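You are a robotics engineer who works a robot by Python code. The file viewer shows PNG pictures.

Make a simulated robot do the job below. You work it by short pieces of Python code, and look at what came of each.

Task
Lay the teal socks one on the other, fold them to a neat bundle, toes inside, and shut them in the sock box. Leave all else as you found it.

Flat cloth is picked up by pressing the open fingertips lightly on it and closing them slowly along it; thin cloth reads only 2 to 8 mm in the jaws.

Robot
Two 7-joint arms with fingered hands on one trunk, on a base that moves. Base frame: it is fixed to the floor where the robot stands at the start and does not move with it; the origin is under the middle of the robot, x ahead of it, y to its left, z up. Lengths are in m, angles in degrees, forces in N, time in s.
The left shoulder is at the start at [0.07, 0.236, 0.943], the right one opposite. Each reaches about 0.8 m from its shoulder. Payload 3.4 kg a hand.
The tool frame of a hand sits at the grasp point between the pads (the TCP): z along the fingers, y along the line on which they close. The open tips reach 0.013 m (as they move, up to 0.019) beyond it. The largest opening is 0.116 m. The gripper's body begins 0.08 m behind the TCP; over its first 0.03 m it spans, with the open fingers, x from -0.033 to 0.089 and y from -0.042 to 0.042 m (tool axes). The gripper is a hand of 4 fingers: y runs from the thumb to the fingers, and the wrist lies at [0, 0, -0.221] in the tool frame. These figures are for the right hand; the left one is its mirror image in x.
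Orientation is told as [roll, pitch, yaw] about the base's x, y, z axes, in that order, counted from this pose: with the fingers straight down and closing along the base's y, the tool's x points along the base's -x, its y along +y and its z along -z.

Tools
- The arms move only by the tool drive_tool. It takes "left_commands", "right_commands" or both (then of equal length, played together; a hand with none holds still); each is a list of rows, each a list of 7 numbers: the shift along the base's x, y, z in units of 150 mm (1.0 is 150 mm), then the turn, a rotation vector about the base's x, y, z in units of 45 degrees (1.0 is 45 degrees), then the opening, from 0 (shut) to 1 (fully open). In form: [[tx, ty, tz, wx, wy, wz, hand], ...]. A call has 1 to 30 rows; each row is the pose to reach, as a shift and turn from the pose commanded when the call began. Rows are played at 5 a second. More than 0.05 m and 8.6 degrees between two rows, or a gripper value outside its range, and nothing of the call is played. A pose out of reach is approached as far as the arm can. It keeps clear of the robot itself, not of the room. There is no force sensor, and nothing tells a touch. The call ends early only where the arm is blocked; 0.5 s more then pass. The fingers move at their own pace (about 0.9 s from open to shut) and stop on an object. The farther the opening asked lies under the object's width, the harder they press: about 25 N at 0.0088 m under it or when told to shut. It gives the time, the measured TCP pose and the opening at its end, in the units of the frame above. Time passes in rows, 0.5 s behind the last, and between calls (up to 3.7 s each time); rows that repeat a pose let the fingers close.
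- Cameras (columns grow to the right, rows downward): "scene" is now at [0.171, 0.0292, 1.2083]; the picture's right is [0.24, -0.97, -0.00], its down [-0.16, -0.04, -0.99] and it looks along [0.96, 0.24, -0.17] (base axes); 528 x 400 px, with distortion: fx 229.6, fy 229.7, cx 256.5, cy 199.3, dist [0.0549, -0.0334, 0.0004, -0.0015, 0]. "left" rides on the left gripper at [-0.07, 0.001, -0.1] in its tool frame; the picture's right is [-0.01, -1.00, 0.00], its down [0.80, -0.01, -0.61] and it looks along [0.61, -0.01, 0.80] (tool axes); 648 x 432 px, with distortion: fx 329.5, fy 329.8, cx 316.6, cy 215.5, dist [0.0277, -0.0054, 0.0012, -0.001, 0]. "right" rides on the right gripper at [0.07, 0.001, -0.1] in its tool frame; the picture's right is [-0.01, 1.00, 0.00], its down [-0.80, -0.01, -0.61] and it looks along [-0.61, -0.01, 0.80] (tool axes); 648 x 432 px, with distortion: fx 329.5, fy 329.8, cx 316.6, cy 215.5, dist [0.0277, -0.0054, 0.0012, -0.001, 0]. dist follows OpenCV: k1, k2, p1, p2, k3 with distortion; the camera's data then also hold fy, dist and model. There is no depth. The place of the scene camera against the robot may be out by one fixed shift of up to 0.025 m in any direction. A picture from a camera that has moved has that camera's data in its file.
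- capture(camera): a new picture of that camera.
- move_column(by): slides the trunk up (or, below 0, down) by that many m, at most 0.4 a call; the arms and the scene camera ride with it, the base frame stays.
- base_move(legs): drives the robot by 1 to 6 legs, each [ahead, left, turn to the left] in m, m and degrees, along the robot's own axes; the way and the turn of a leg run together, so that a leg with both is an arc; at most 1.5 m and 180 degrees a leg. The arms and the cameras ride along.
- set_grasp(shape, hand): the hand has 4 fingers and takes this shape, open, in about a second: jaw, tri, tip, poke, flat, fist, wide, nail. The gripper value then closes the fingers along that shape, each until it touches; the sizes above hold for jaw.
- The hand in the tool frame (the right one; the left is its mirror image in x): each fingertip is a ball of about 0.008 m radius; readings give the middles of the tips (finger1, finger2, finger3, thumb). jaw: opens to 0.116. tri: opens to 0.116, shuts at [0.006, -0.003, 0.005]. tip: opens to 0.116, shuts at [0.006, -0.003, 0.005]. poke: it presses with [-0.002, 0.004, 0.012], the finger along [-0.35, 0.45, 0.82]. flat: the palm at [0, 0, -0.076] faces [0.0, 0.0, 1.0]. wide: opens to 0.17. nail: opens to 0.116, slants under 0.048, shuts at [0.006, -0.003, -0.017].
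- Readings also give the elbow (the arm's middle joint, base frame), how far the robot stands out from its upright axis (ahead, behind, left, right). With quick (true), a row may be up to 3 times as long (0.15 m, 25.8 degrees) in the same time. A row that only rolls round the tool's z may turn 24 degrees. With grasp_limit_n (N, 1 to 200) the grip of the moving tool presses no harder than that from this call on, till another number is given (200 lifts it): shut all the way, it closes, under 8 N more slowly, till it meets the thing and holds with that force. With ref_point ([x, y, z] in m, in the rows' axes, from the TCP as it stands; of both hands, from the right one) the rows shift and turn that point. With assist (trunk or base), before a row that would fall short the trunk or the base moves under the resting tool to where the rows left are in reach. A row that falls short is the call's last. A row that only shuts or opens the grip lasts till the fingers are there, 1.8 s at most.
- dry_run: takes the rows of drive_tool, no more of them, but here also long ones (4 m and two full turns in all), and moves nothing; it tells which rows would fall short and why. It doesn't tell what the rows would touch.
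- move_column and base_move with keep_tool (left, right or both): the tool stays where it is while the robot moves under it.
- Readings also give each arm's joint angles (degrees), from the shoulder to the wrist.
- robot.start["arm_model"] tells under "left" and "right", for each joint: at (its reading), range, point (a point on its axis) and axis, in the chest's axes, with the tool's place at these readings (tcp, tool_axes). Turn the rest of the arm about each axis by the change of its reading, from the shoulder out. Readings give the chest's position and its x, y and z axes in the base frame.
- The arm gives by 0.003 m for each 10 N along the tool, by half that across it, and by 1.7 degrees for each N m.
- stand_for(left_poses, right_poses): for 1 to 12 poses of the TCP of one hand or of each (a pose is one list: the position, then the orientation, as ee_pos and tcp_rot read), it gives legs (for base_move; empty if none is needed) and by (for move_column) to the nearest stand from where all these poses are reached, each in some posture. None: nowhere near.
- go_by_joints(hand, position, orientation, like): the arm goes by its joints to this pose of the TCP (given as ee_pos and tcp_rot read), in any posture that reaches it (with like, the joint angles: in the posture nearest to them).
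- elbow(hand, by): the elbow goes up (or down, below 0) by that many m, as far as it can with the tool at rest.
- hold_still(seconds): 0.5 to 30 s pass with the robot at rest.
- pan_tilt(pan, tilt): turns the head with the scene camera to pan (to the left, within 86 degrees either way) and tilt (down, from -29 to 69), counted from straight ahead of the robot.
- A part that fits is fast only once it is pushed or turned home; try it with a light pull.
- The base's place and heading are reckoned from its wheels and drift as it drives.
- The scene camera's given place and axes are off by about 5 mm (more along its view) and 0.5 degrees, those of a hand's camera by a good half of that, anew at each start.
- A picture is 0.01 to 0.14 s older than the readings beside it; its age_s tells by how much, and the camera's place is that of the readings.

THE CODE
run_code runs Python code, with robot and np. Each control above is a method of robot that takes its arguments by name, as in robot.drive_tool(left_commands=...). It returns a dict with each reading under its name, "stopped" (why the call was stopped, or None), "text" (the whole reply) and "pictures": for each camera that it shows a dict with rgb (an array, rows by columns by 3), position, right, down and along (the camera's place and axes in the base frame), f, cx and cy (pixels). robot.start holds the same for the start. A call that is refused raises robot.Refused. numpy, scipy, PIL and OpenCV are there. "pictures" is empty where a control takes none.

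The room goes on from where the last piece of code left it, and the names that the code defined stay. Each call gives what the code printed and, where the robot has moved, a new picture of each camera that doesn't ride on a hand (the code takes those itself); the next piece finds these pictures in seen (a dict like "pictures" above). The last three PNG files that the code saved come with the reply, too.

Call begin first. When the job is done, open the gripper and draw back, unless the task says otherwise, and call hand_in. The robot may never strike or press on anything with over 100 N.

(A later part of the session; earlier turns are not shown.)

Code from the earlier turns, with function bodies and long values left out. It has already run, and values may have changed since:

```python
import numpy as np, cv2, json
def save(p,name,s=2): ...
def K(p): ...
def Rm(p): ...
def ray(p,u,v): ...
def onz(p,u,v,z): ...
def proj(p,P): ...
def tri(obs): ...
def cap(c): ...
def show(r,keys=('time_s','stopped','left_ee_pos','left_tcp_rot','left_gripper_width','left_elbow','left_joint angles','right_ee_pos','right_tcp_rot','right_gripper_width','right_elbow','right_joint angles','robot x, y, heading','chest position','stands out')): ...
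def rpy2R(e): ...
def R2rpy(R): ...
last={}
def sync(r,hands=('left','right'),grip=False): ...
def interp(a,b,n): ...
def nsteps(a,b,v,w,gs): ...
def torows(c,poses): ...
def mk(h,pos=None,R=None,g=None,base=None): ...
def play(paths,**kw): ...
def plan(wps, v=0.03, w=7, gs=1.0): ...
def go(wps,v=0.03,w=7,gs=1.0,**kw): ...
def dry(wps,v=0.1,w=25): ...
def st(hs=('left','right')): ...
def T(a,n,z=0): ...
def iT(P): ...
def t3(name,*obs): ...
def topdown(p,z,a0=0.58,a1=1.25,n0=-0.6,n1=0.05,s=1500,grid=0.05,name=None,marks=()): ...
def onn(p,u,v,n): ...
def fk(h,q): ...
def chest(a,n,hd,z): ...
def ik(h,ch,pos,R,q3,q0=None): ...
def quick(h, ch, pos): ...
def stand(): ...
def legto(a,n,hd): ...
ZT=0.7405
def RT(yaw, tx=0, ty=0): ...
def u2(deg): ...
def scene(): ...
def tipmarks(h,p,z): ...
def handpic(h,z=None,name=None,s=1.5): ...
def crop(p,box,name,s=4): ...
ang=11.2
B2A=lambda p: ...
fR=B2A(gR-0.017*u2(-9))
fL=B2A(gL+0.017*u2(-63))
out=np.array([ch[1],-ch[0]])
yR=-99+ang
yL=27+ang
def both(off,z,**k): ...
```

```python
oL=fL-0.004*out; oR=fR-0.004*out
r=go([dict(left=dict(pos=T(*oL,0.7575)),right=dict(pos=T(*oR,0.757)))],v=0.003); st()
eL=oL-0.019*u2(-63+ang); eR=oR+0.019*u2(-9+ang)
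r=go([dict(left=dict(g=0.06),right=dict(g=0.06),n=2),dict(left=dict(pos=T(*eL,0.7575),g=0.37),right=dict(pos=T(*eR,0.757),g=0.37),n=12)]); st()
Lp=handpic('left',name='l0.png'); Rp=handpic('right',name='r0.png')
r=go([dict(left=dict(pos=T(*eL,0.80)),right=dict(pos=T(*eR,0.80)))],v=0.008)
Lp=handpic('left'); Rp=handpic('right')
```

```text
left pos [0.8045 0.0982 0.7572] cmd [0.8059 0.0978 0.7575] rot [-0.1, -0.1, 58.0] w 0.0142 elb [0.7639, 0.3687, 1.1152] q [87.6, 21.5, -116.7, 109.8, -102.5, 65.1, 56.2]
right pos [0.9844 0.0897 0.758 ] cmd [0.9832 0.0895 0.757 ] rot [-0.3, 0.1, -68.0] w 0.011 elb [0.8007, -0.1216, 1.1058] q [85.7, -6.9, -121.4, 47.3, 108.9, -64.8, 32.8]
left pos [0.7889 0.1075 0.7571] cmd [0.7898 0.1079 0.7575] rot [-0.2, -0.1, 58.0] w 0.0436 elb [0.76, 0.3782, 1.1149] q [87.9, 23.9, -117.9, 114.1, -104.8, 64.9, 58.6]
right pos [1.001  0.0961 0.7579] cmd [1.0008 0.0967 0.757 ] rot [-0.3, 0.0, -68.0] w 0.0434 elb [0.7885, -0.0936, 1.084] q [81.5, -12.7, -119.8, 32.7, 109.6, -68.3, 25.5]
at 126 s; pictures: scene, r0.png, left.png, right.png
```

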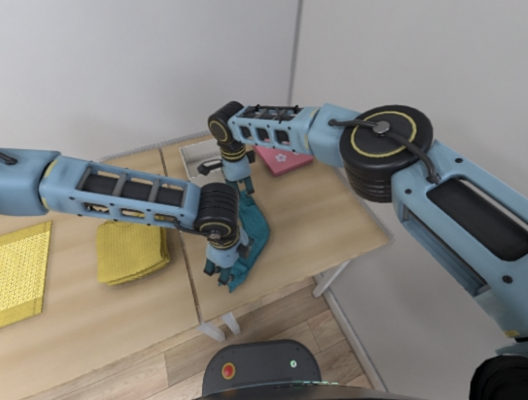

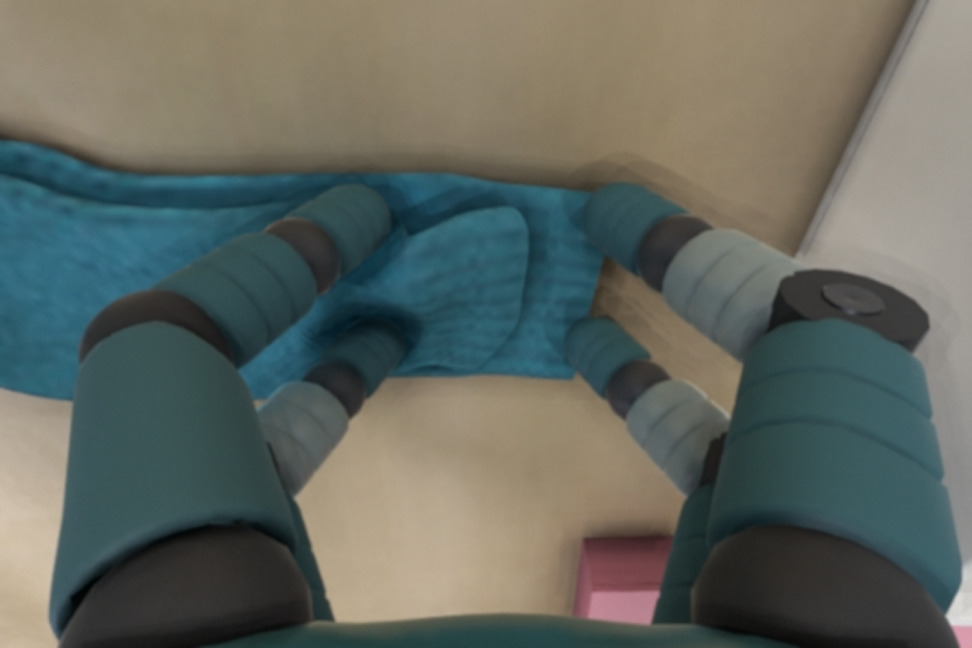

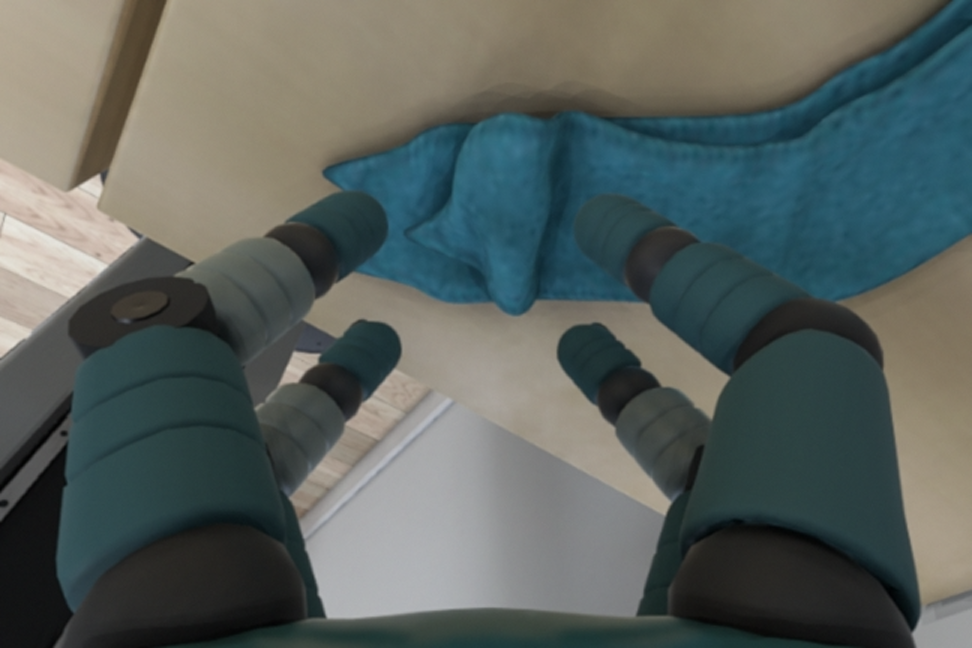

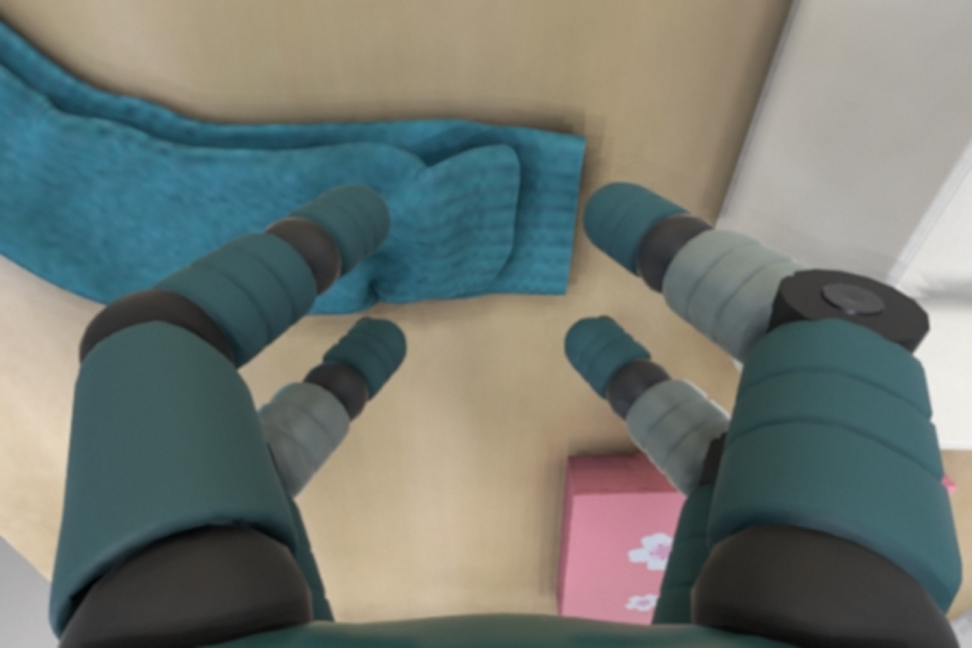

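```python
r=go([dict(left=dict(pos=T(*eL,0.86),g=1),right=dict(pos=T(0.95,-0.30,0.87))),dict(right=dict(pos=T(0.96,-0.43,0.90)),left=dict(pos=T(0.86,-0.20,0.92),R=RT(10,0,-15)))]); print(iT(last['right_elbow']))
LOOK=dict(pos=T(0.92,-0.22,0.93),R=RT(0,0,-25),g=1)
r=go([dict(left=LOOK)]); st()
L2=handpic('left'); S3=scene()
kw=dict(a0=0.68,a1=1.06,n0=-0.40,n1=-0.05,s=2400)
topdown(L2,ZT+0.008,name='tdL.png',**kw); topdown(S3,ZT+0.008,name='tdS.png',**kw);
```

```text
[ 0.66759054 -0.50806977  1.1824    ]
left pos [0.9388 0.108  0.9294] cmd [0.9398 0.1079 0.93  ] rot [0.3, -24.7, 19.9] w 0.1155 elb [0.76, 0.3538, 1.2125] q [107.4, 19.0, -108.8, 105.1, -102.2, 78.7, 14.0]
right pos [ 1.0499 -0.0772  0.9018] cmd [ 1.0492 -0.0757  0.9   ] rot [-0.2, 0.1, -67.9] w 0.0427 elb [0.8011, -0.2491, 1.1824] q [102.2, 20.4, -115.7, 62.3, 110.4, -77.1, 18.6]
at 129 s; pictures: scene, left.png, tdL.png, tdS.png
```

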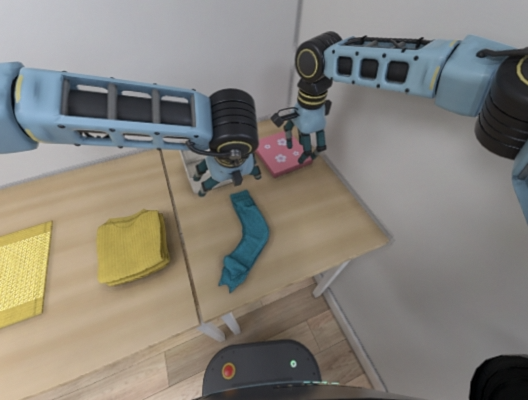

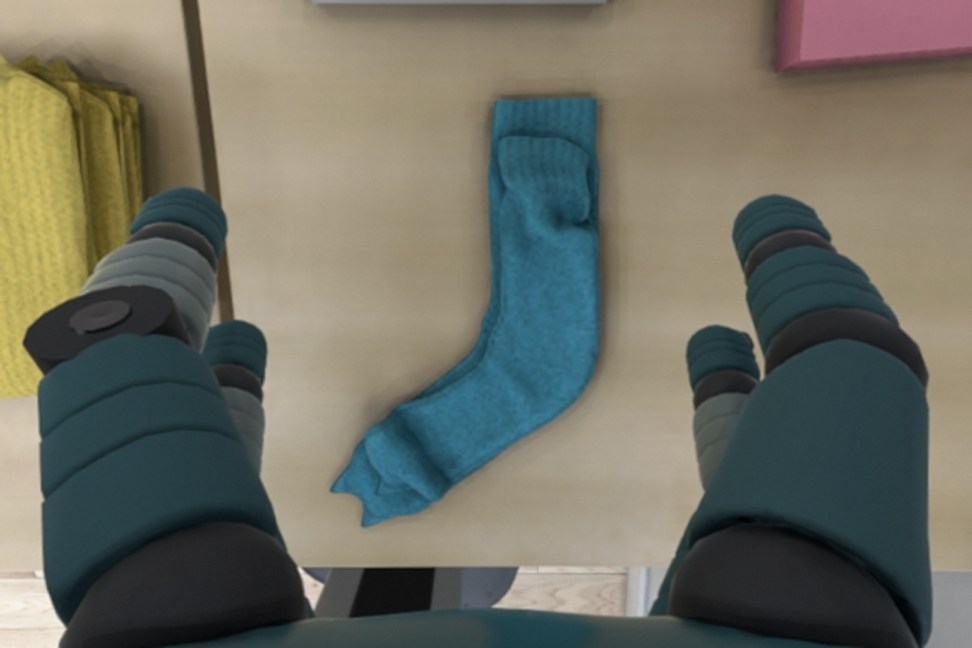

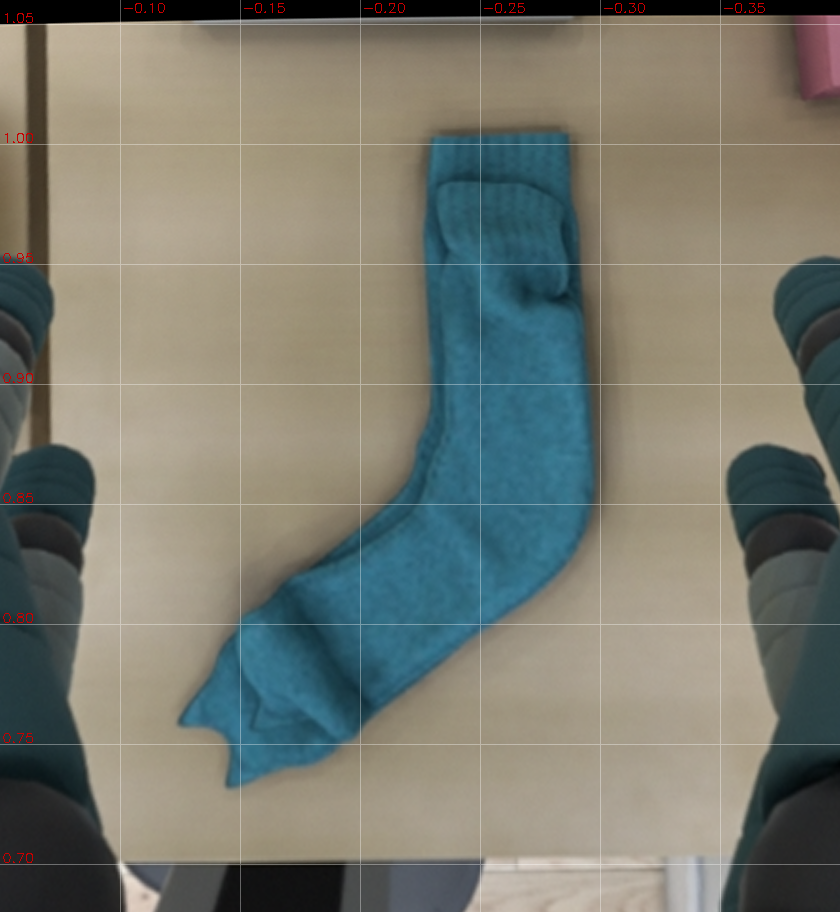

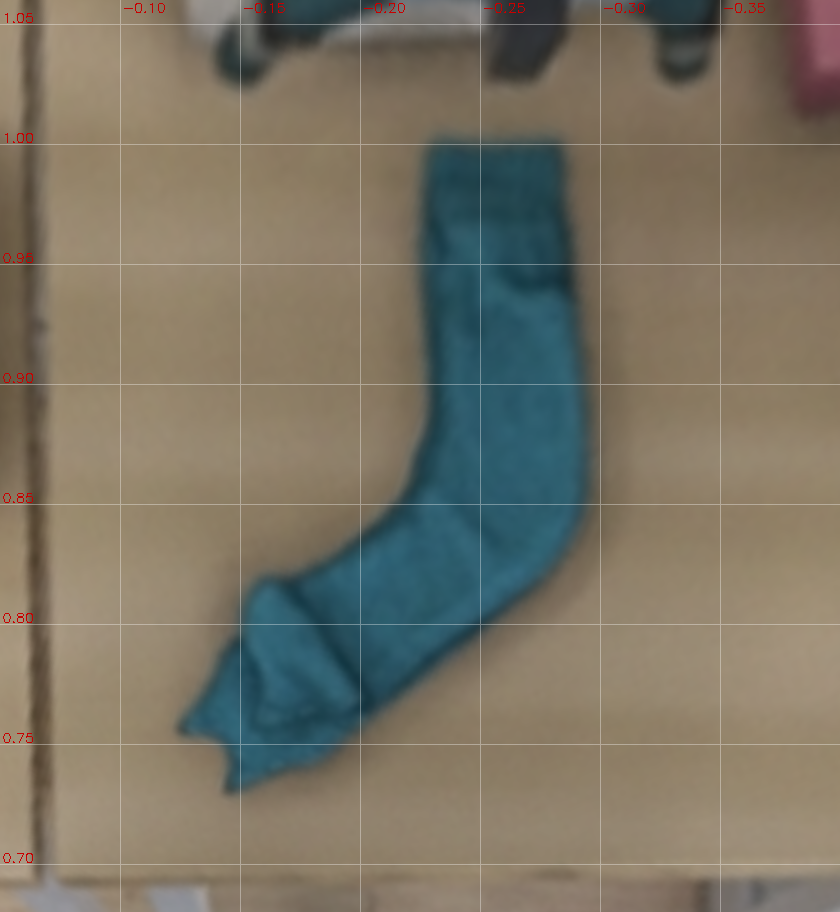

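```python
wp=[dict(left=dict(pos=T(0.80,-0.19,0.86),R=RT(60))),dict(left=dict(pos=T(0.775,-0.17,0.80),R=RT(120,0,12)))]
print(dry(wp)); r=go(wp); st(['left'])
L3=handpic('left')
```

```text
every row is in reach
left fingertips at the last pose, as now bent (base frame): [[0.73, 0.066, 0.791], [0.758, 0.042, 0.799], [0.843, 0.143, 0.798], [0.814, 0.167, 0.791]]
left pos [0.7861 0.1056 0.7992] cmd [0.7864 0.1053 0.8   ] rot [0.2, 12.2, 140.2] w 0.1155 elb [0.7357, 0.4242, 1.1104] q [85.2, 34.9, -111.8, 128.0, -119.5, 66.3, 146.7]
at 134 s; pictures: scene, left.png
```

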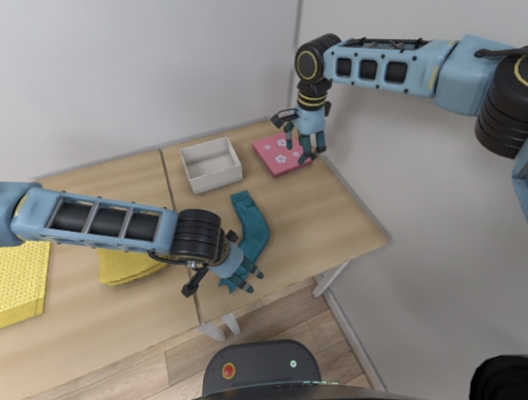

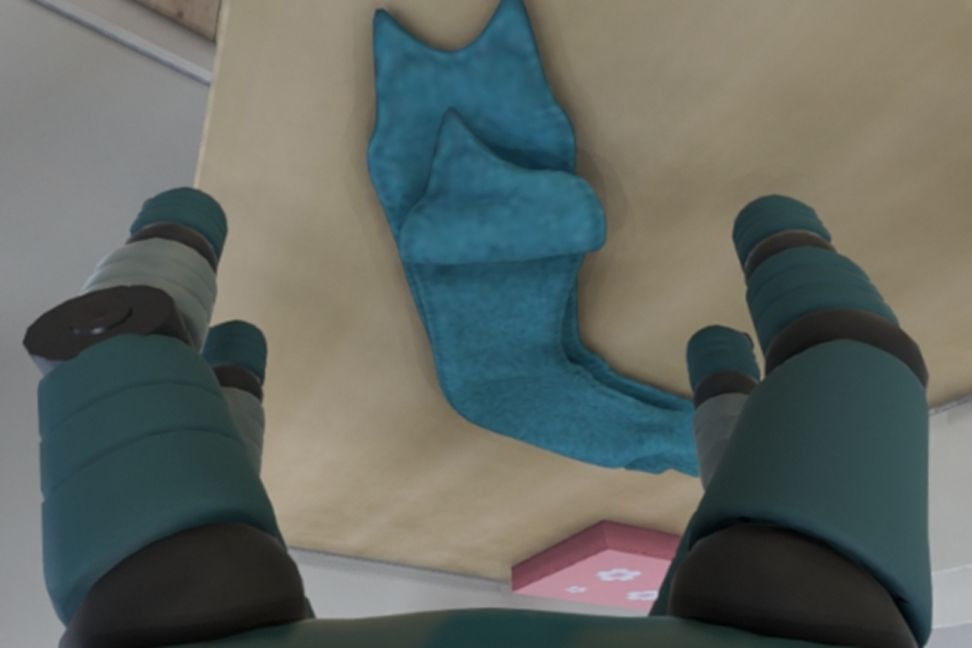

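```python
hump=np.array([0.781,-0.174])
r=go([dict(left=dict(pos=T(0.78,-0.175,0.83),R=RT(100))),dict(left=dict(pos=T(*hump,0.80),R=RT(38),g=0.38))]); 
Lp=handpic('left',ZT+0.012,name='l0.png')
r=go([dict(left=dict(pos=T(*hump,0.767)))],v=0.008)
Lp=handpic('left',name='l1.png')
r=go([dict(left=dict(g=0),n=8),dict(left={},n=2)]); st(['left'])
Lp=handpic('left',name='l2.png')
```

```text
left pos [0.7917 0.1028 0.7661] cmd [0.7934 0.1036 0.767 ] rot [0.4, 0.1, 58.0] w 0.0134 elb [0.7594, 0.3756, 1.1163] q [87.6, 23.8, -115.6, 113.7, -103.3, 67.0, 57.5]
at 142 s; pictures: scene, l0.png, l1.png, l2.png
```

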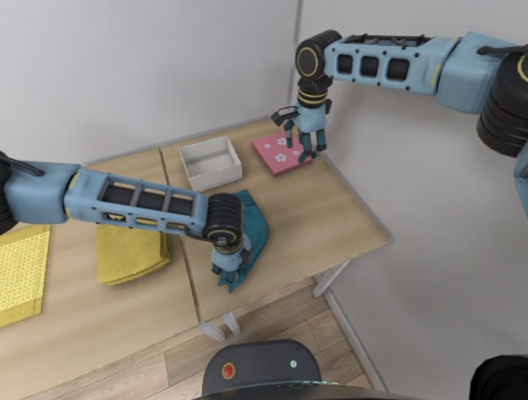

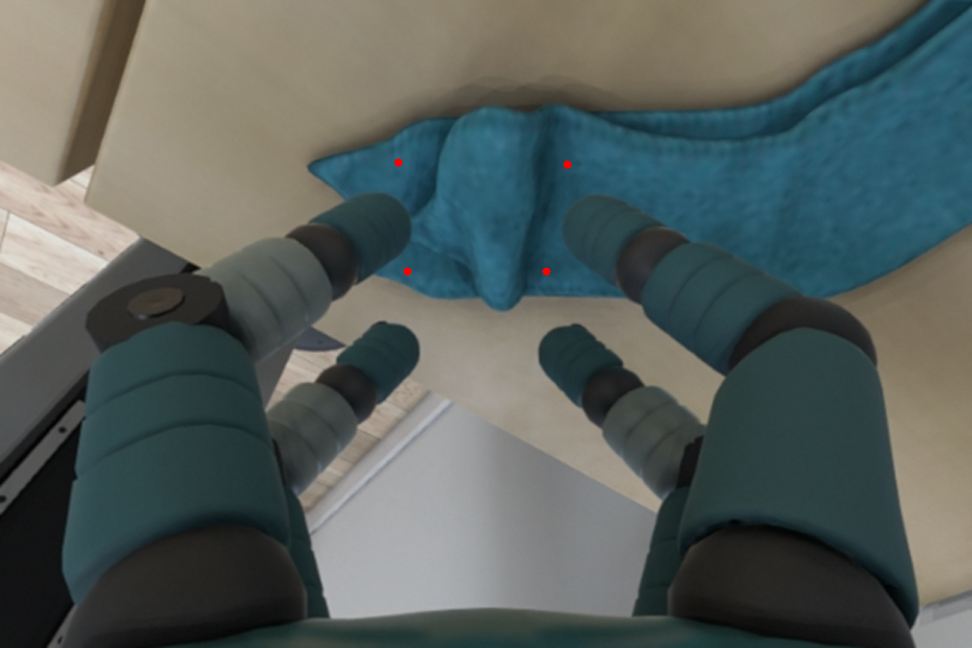

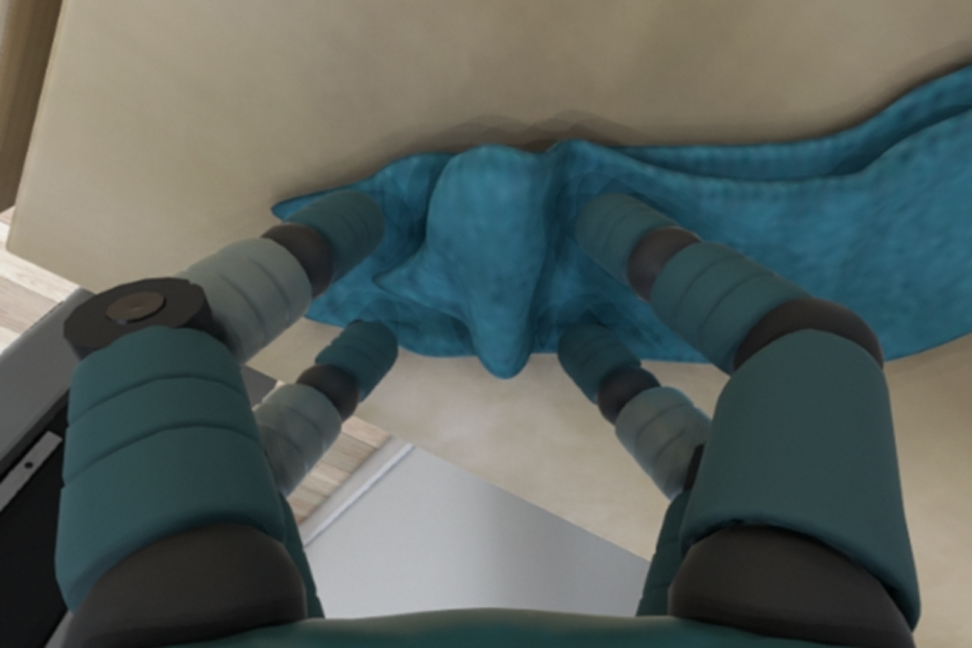

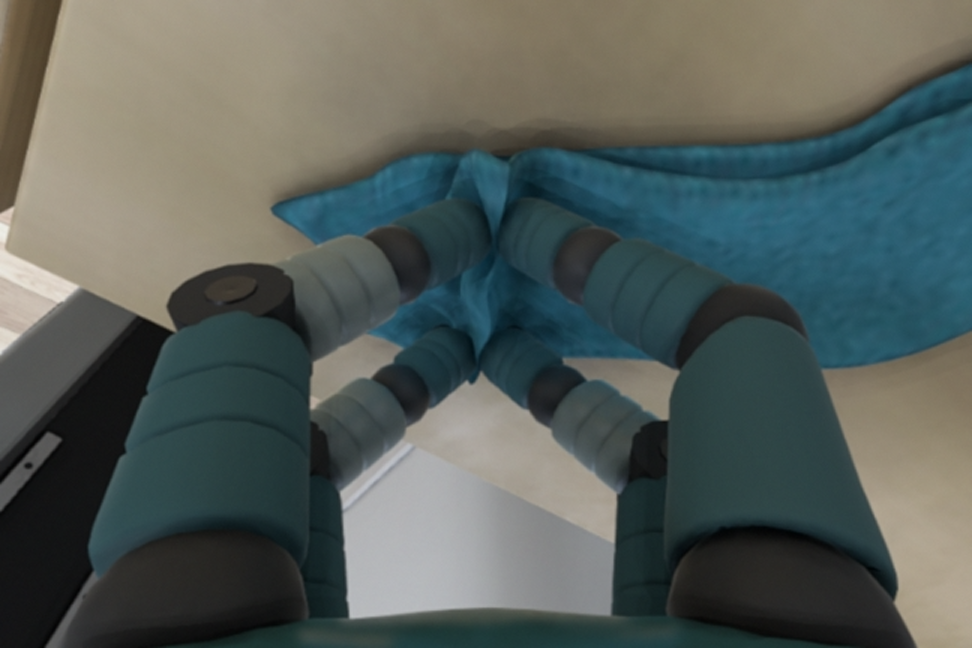

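```python
fd=u2(-52) # toe -> heel
Rt=RT(38,-40,0); print(iT(Rt[:,2]))
wp=[dict(left=dict(pos=T(*(hump+0.004*fd),0.785))),dict(left=dict(pos=T(*(hump+0.014*fd),0.795),R=Rt))]
print(dry(wp)); r=go(wp,v=0.006); st()
Lp=handpic('left'); crop(scene(),(180,160,330,310),'s.png',6)
```

```text
[-0.39573957  0.50652355 -0.76604444]
every row is in reach
left fingertips at the last pose, as now bent (base frame): [[0.811, 0.115, 0.797], [0.788, 0.084, 0.798], [0.798, 0.078, 0.788], [0.819, 0.108, 0.787]]
left pos [0.8039 0.0965 0.7928] cmd [0.8053 0.0962 0.795 ] rot [40.3, 0.0, 58.2] w 0.0127 elb [0.7766, 0.2608, 1.082] q [80.4, -1.3, -111.1, 64.7, -69.5, 101.7, 30.2]
right pos [ 1.0499 -0.0776  0.9018] cmd [ 1.0492 -0.0757  0.9   ] rot [-0.2, 0.1, -67.9] w 0.0427 elb [0.8003, -0.2493, 1.1859] q [103.1, 20.1, -117.0, 62.4, 111.7, -76.7, 18.4]
at 144 s; pictures: scene, left.png, s.png
```

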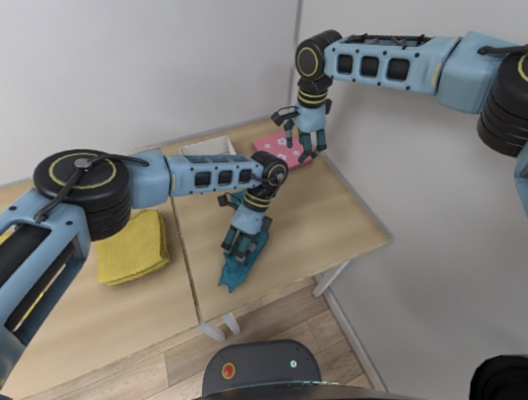

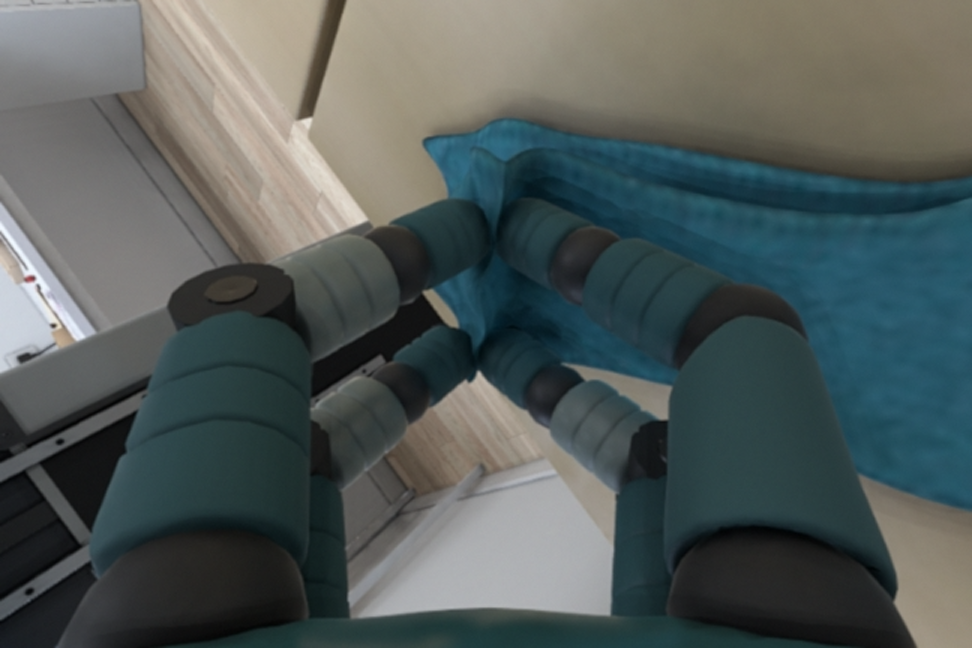

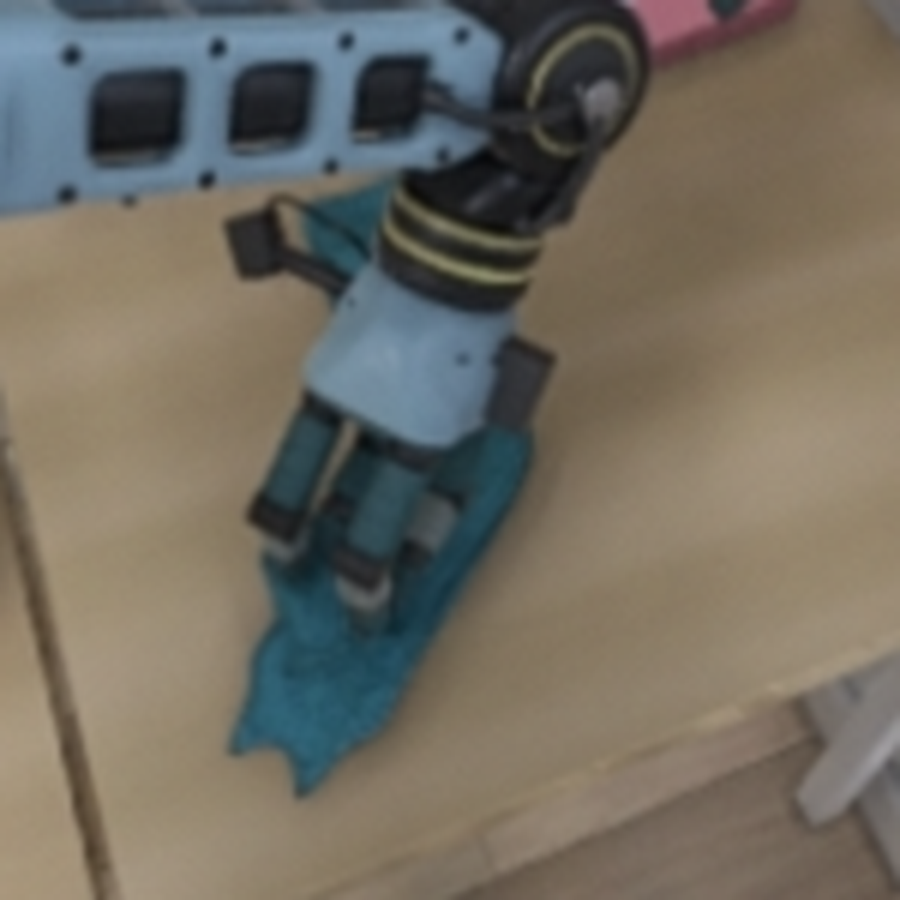

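```python
wp=[dict(left=dict(pos=T(*(hump+0.013*fd),0.802),R=RT(38,-50,0)))]
r=go(wp,v=0.006); st(['left'])
crop(scene(),(180,160,330,310),'s0.png',6)
r=go([dict(left=dict(g=0.45)),dict(left={},n=2)])
crop(scene(),(180,160,330,310),'s1.png',6)
r=go([dict(left=dict(pos=T(*(hump+0.013*fd),0.85))),dict(left=dict(pos=T(*hump,0.85),R=RT(38),g=0.6))])
Lp=handpic('left')
```

```text
left pos [0.8033 0.0956 0.8014] cmd [0.8044 0.0967 0.802 ] rot [50.0, 0.2, 58.2] w 0.0126 elb [0.7667, 0.2191, 1.0668] q [76.7, -9.1, -112.6, 48.8, -66.7, 112.1, 24.1]
at 150 s; pictures: scene, s0.png, s1.png, left.png
```

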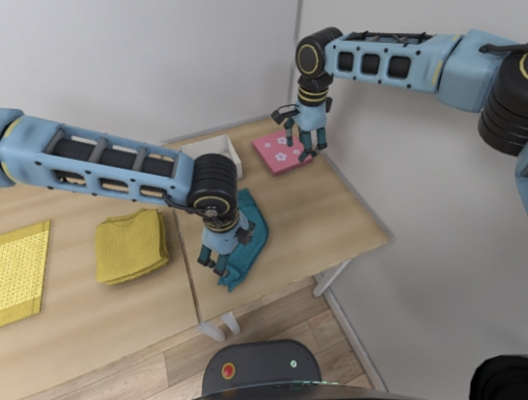

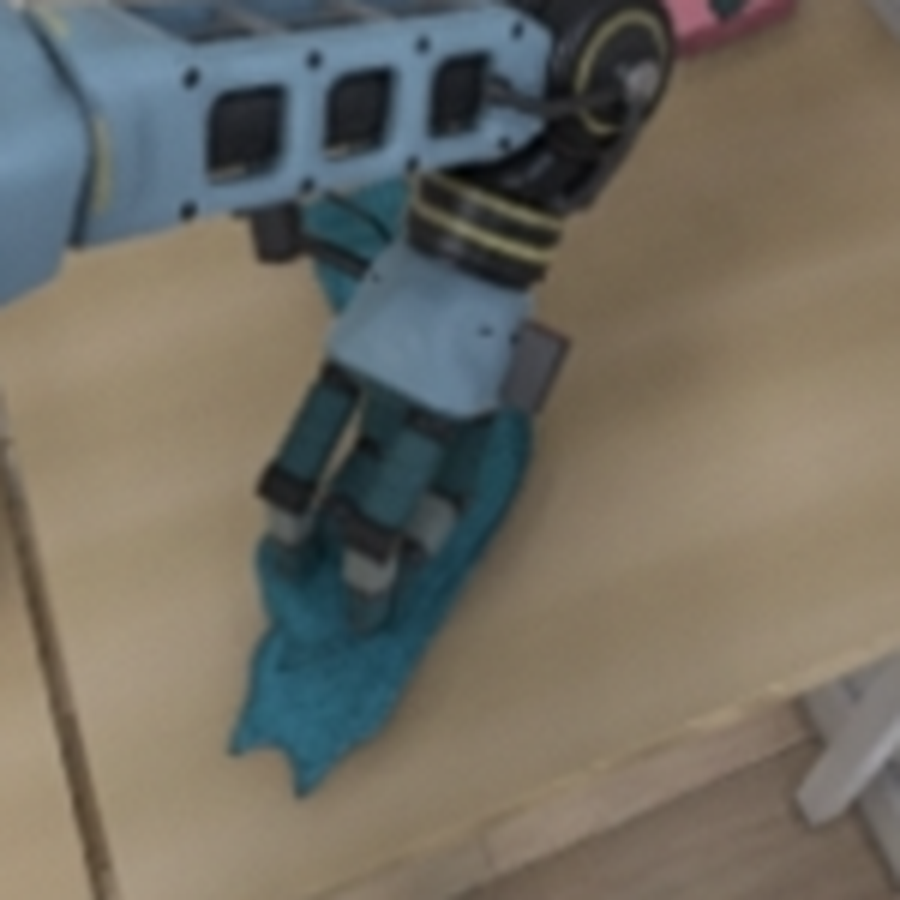

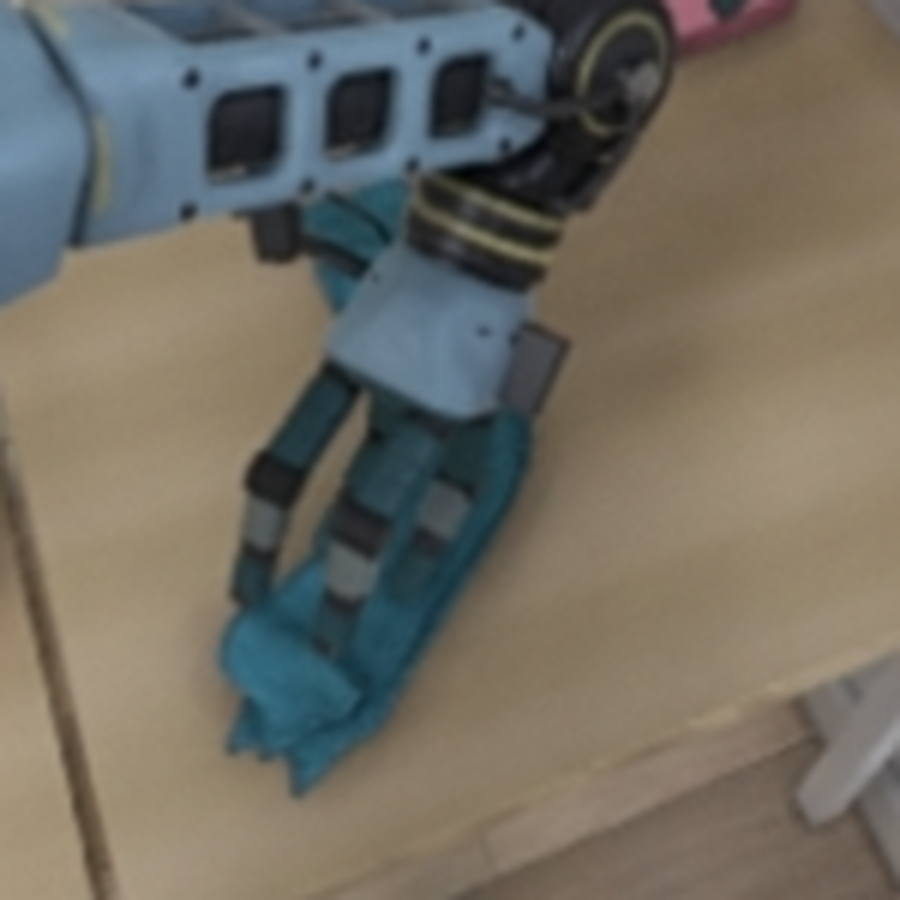

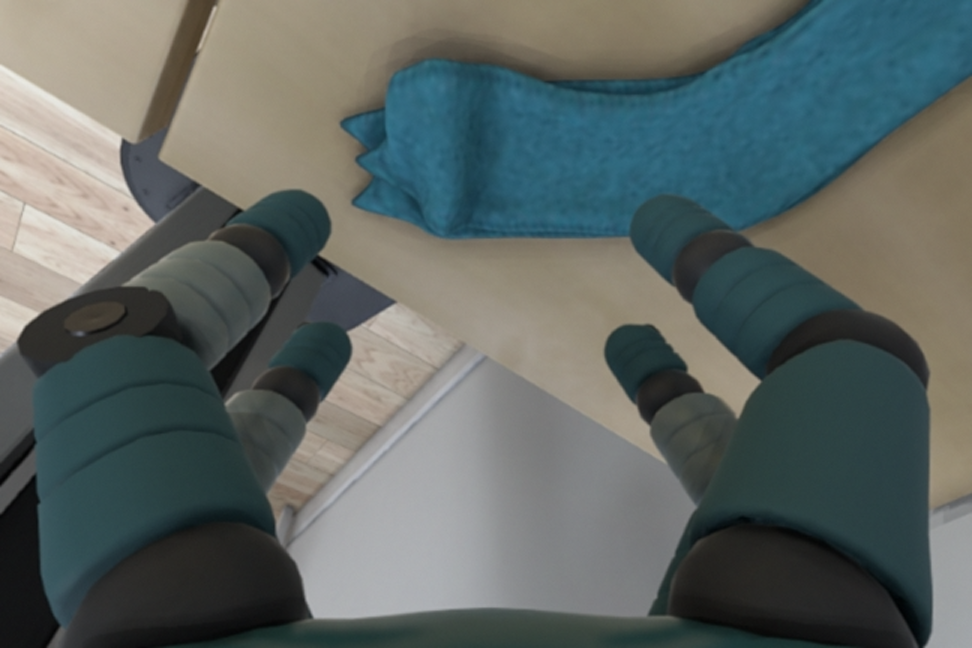

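```python
r=go([dict(left=dict(pos=T(0.765,-0.16,0.80),R=RT(120,0,15),g=1))]); L3=handpic('left',name='l0.png')
r=go([dict(left=dict(pos=T(0.78,-0.17,0.86),R=RT(90))),dict(left=LOOK)]); 
L2=handpic('left'); topdown(L2,ZT+0.008,name='tdL.png',**kw);
```

```text
at 157 s; pictures: scene, l0.png, left.png, tdL.png
```

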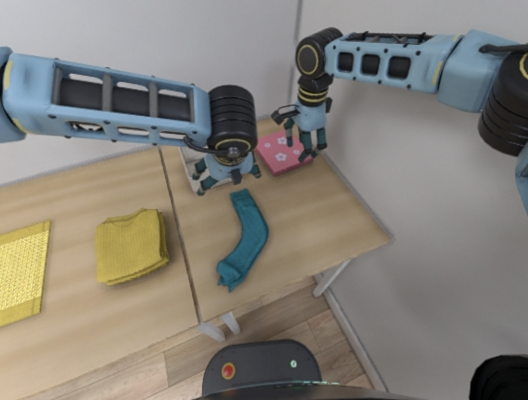

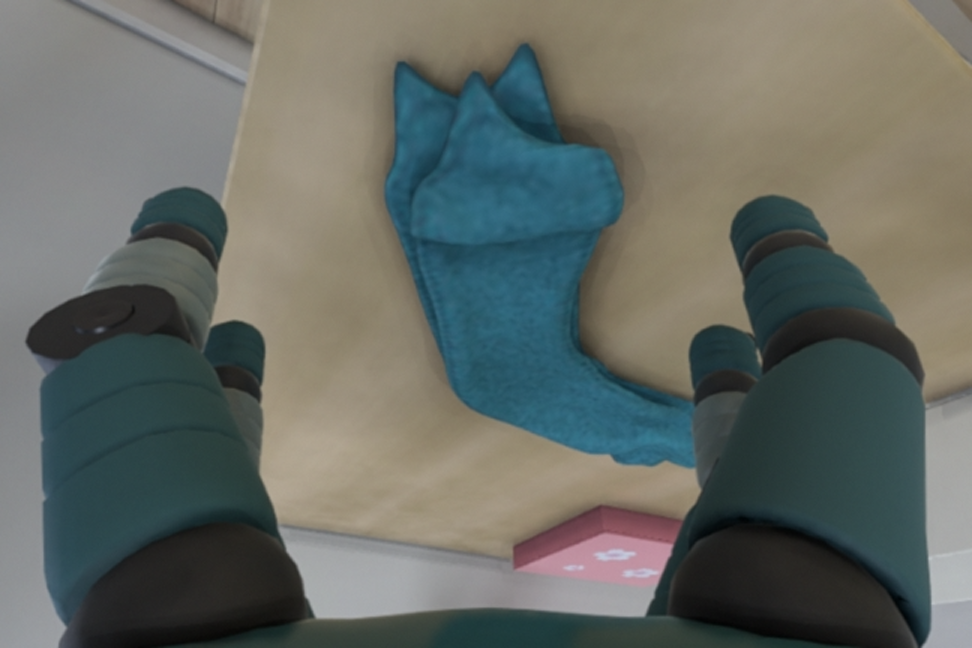

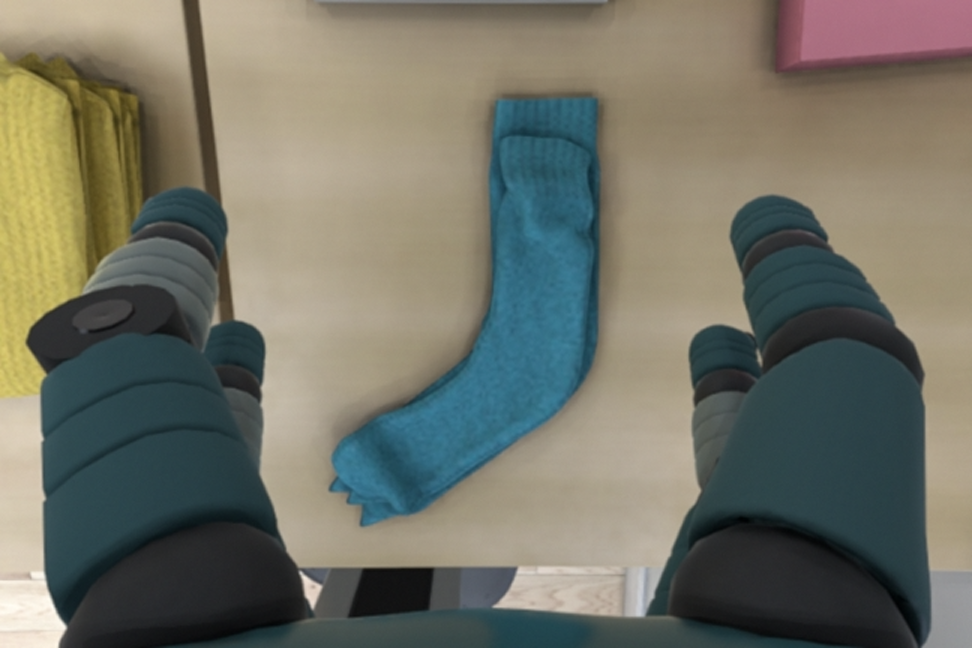

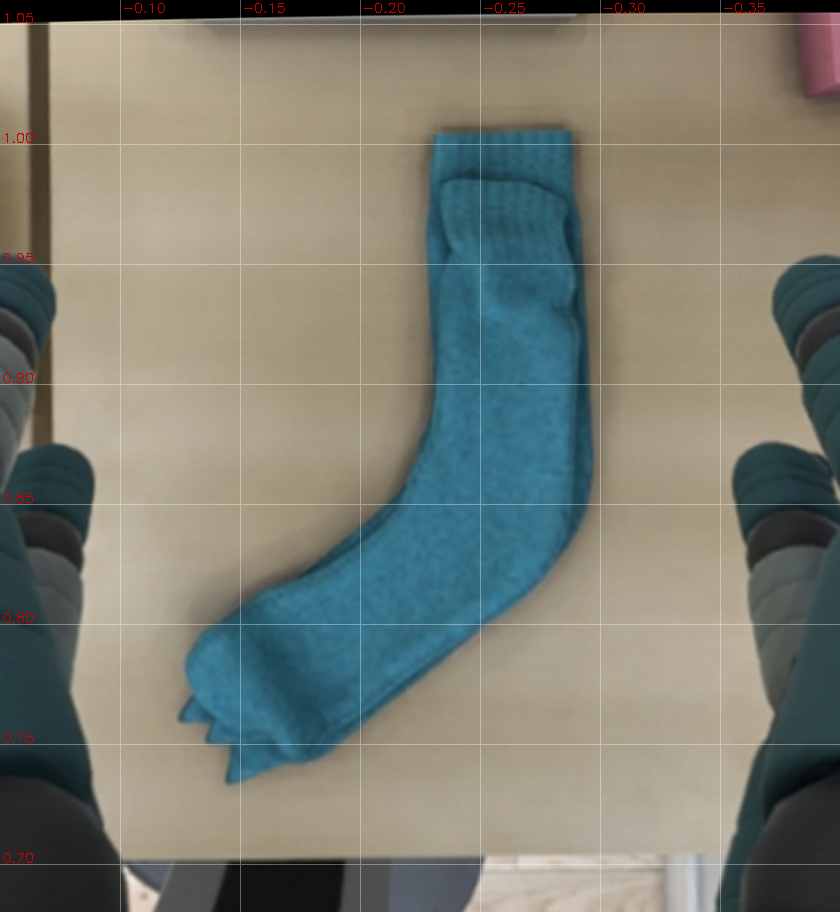

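```python
PARKL=dict(pos=T(0.85,-0.05,0.93),R=RT(0,0,-10))
r=go([dict(left=PARKL)])
c0=np.array([0.942,-0.259])
r=go([dict(right=dict(pos=T(*c0,0.86),R=RT(-88),g=0.3)),dict(right=dict(pos=T(*c0,0.785)))]); 
Rp=handpic('right',ZT+0.012,name='r0.png')
r=go([dict(right=dict(pos=T(*c0,0.7545)))],v=0.006); st(['right'])
Rp=handpic('right',name='r1.png')
r=go([dict(right=dict(pos=T(*(c0+0.018*u2(2)),0.7545),g=0.61),n=10)]); st(['right'])
r=go([dict(right=dict(pos=T(*(c0+0.018*u2(2)),0.80)))],v=0.01)
Rp=handpic('right',name='r2.png')
```

```text
right pos [0.974  0.0787 0.7571] cmd [0.9738 0.0788 0.7545] rot [-0.2, 0.0, -67.9] w 0.0331 elb [0.8048, -0.1402, 1.106] q [87.9, -2.8, -121.4, 55.4, 107.2, -63.4, 36.4]
right pos [0.991  0.0866 0.7559] cmd [0.9905 0.0855 0.7545] rot [-0.2, 0.0, -67.9] w 0.0513 elb [0.798, -0.1228, 1.0933] q [84.9, -6.8, -119.9, 45.1, 107.9, -66.1, 31.0]
at 168 s; pictures: scene, r0.png, r1.png, r2.png
```

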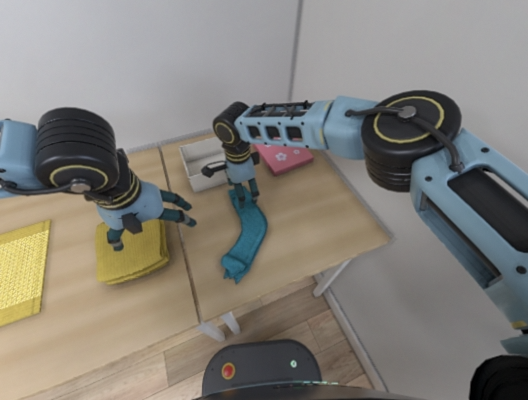

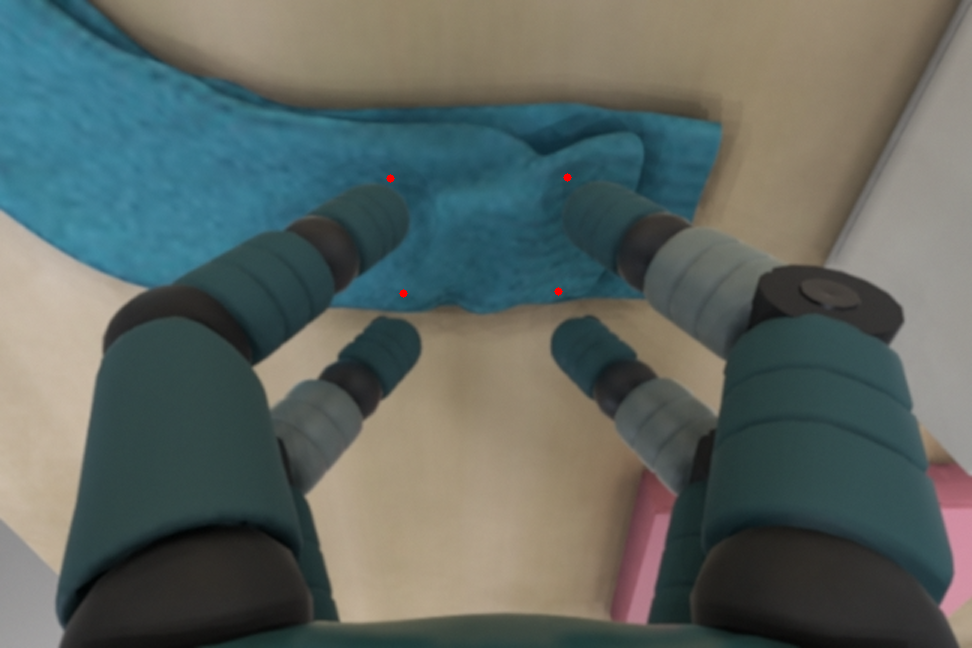

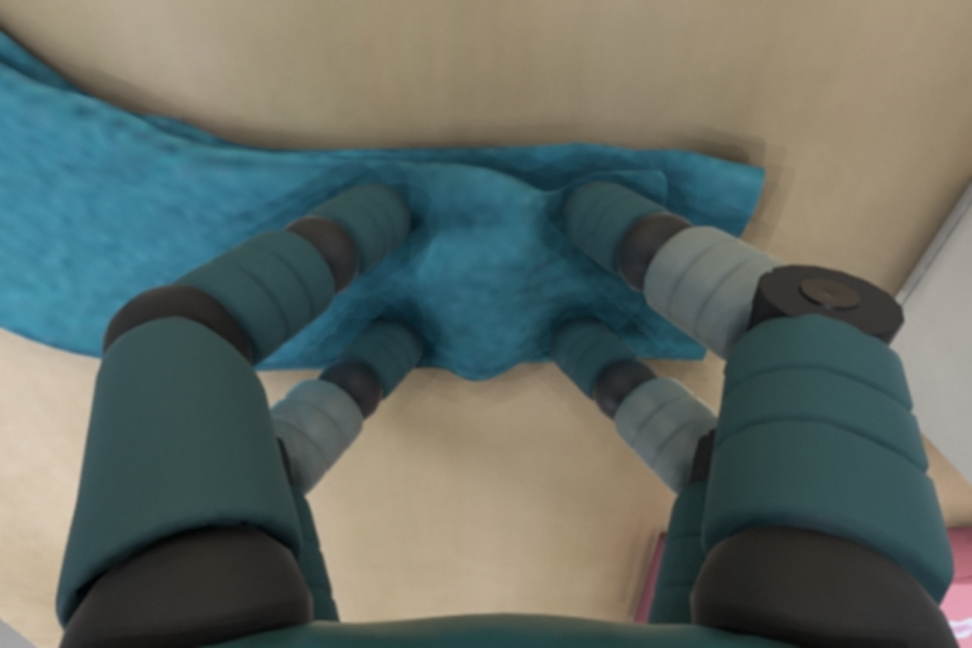

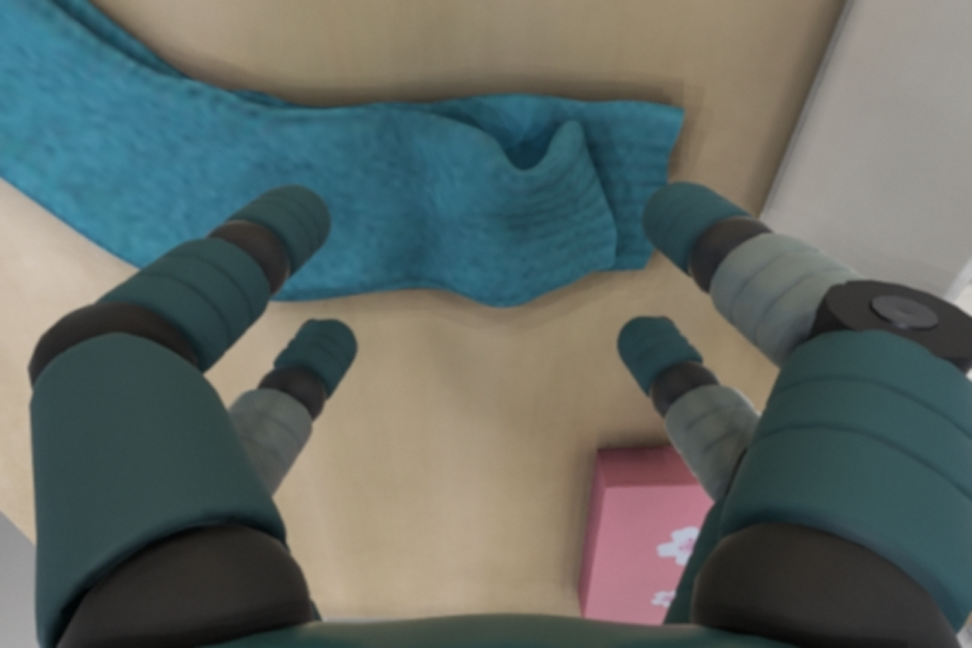

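```python
PARKR=dict(pos=T(0.96,-0.43,0.90),R=RT(-88),g=0.4)
r=go([dict(right=dict(pos=T(0.96,-0.27,0.87))),dict(right=PARKR),dict(left=LOOK)]); 
L2=handpic('left'); topdown(L2,ZT+0.008,name='tdL.png',**kw); crop(scene(),(180,160,330,310),'s1.png',6)
```

```text
at 172 s; pictures: scene, left.png, tdL.png, s1.png
```

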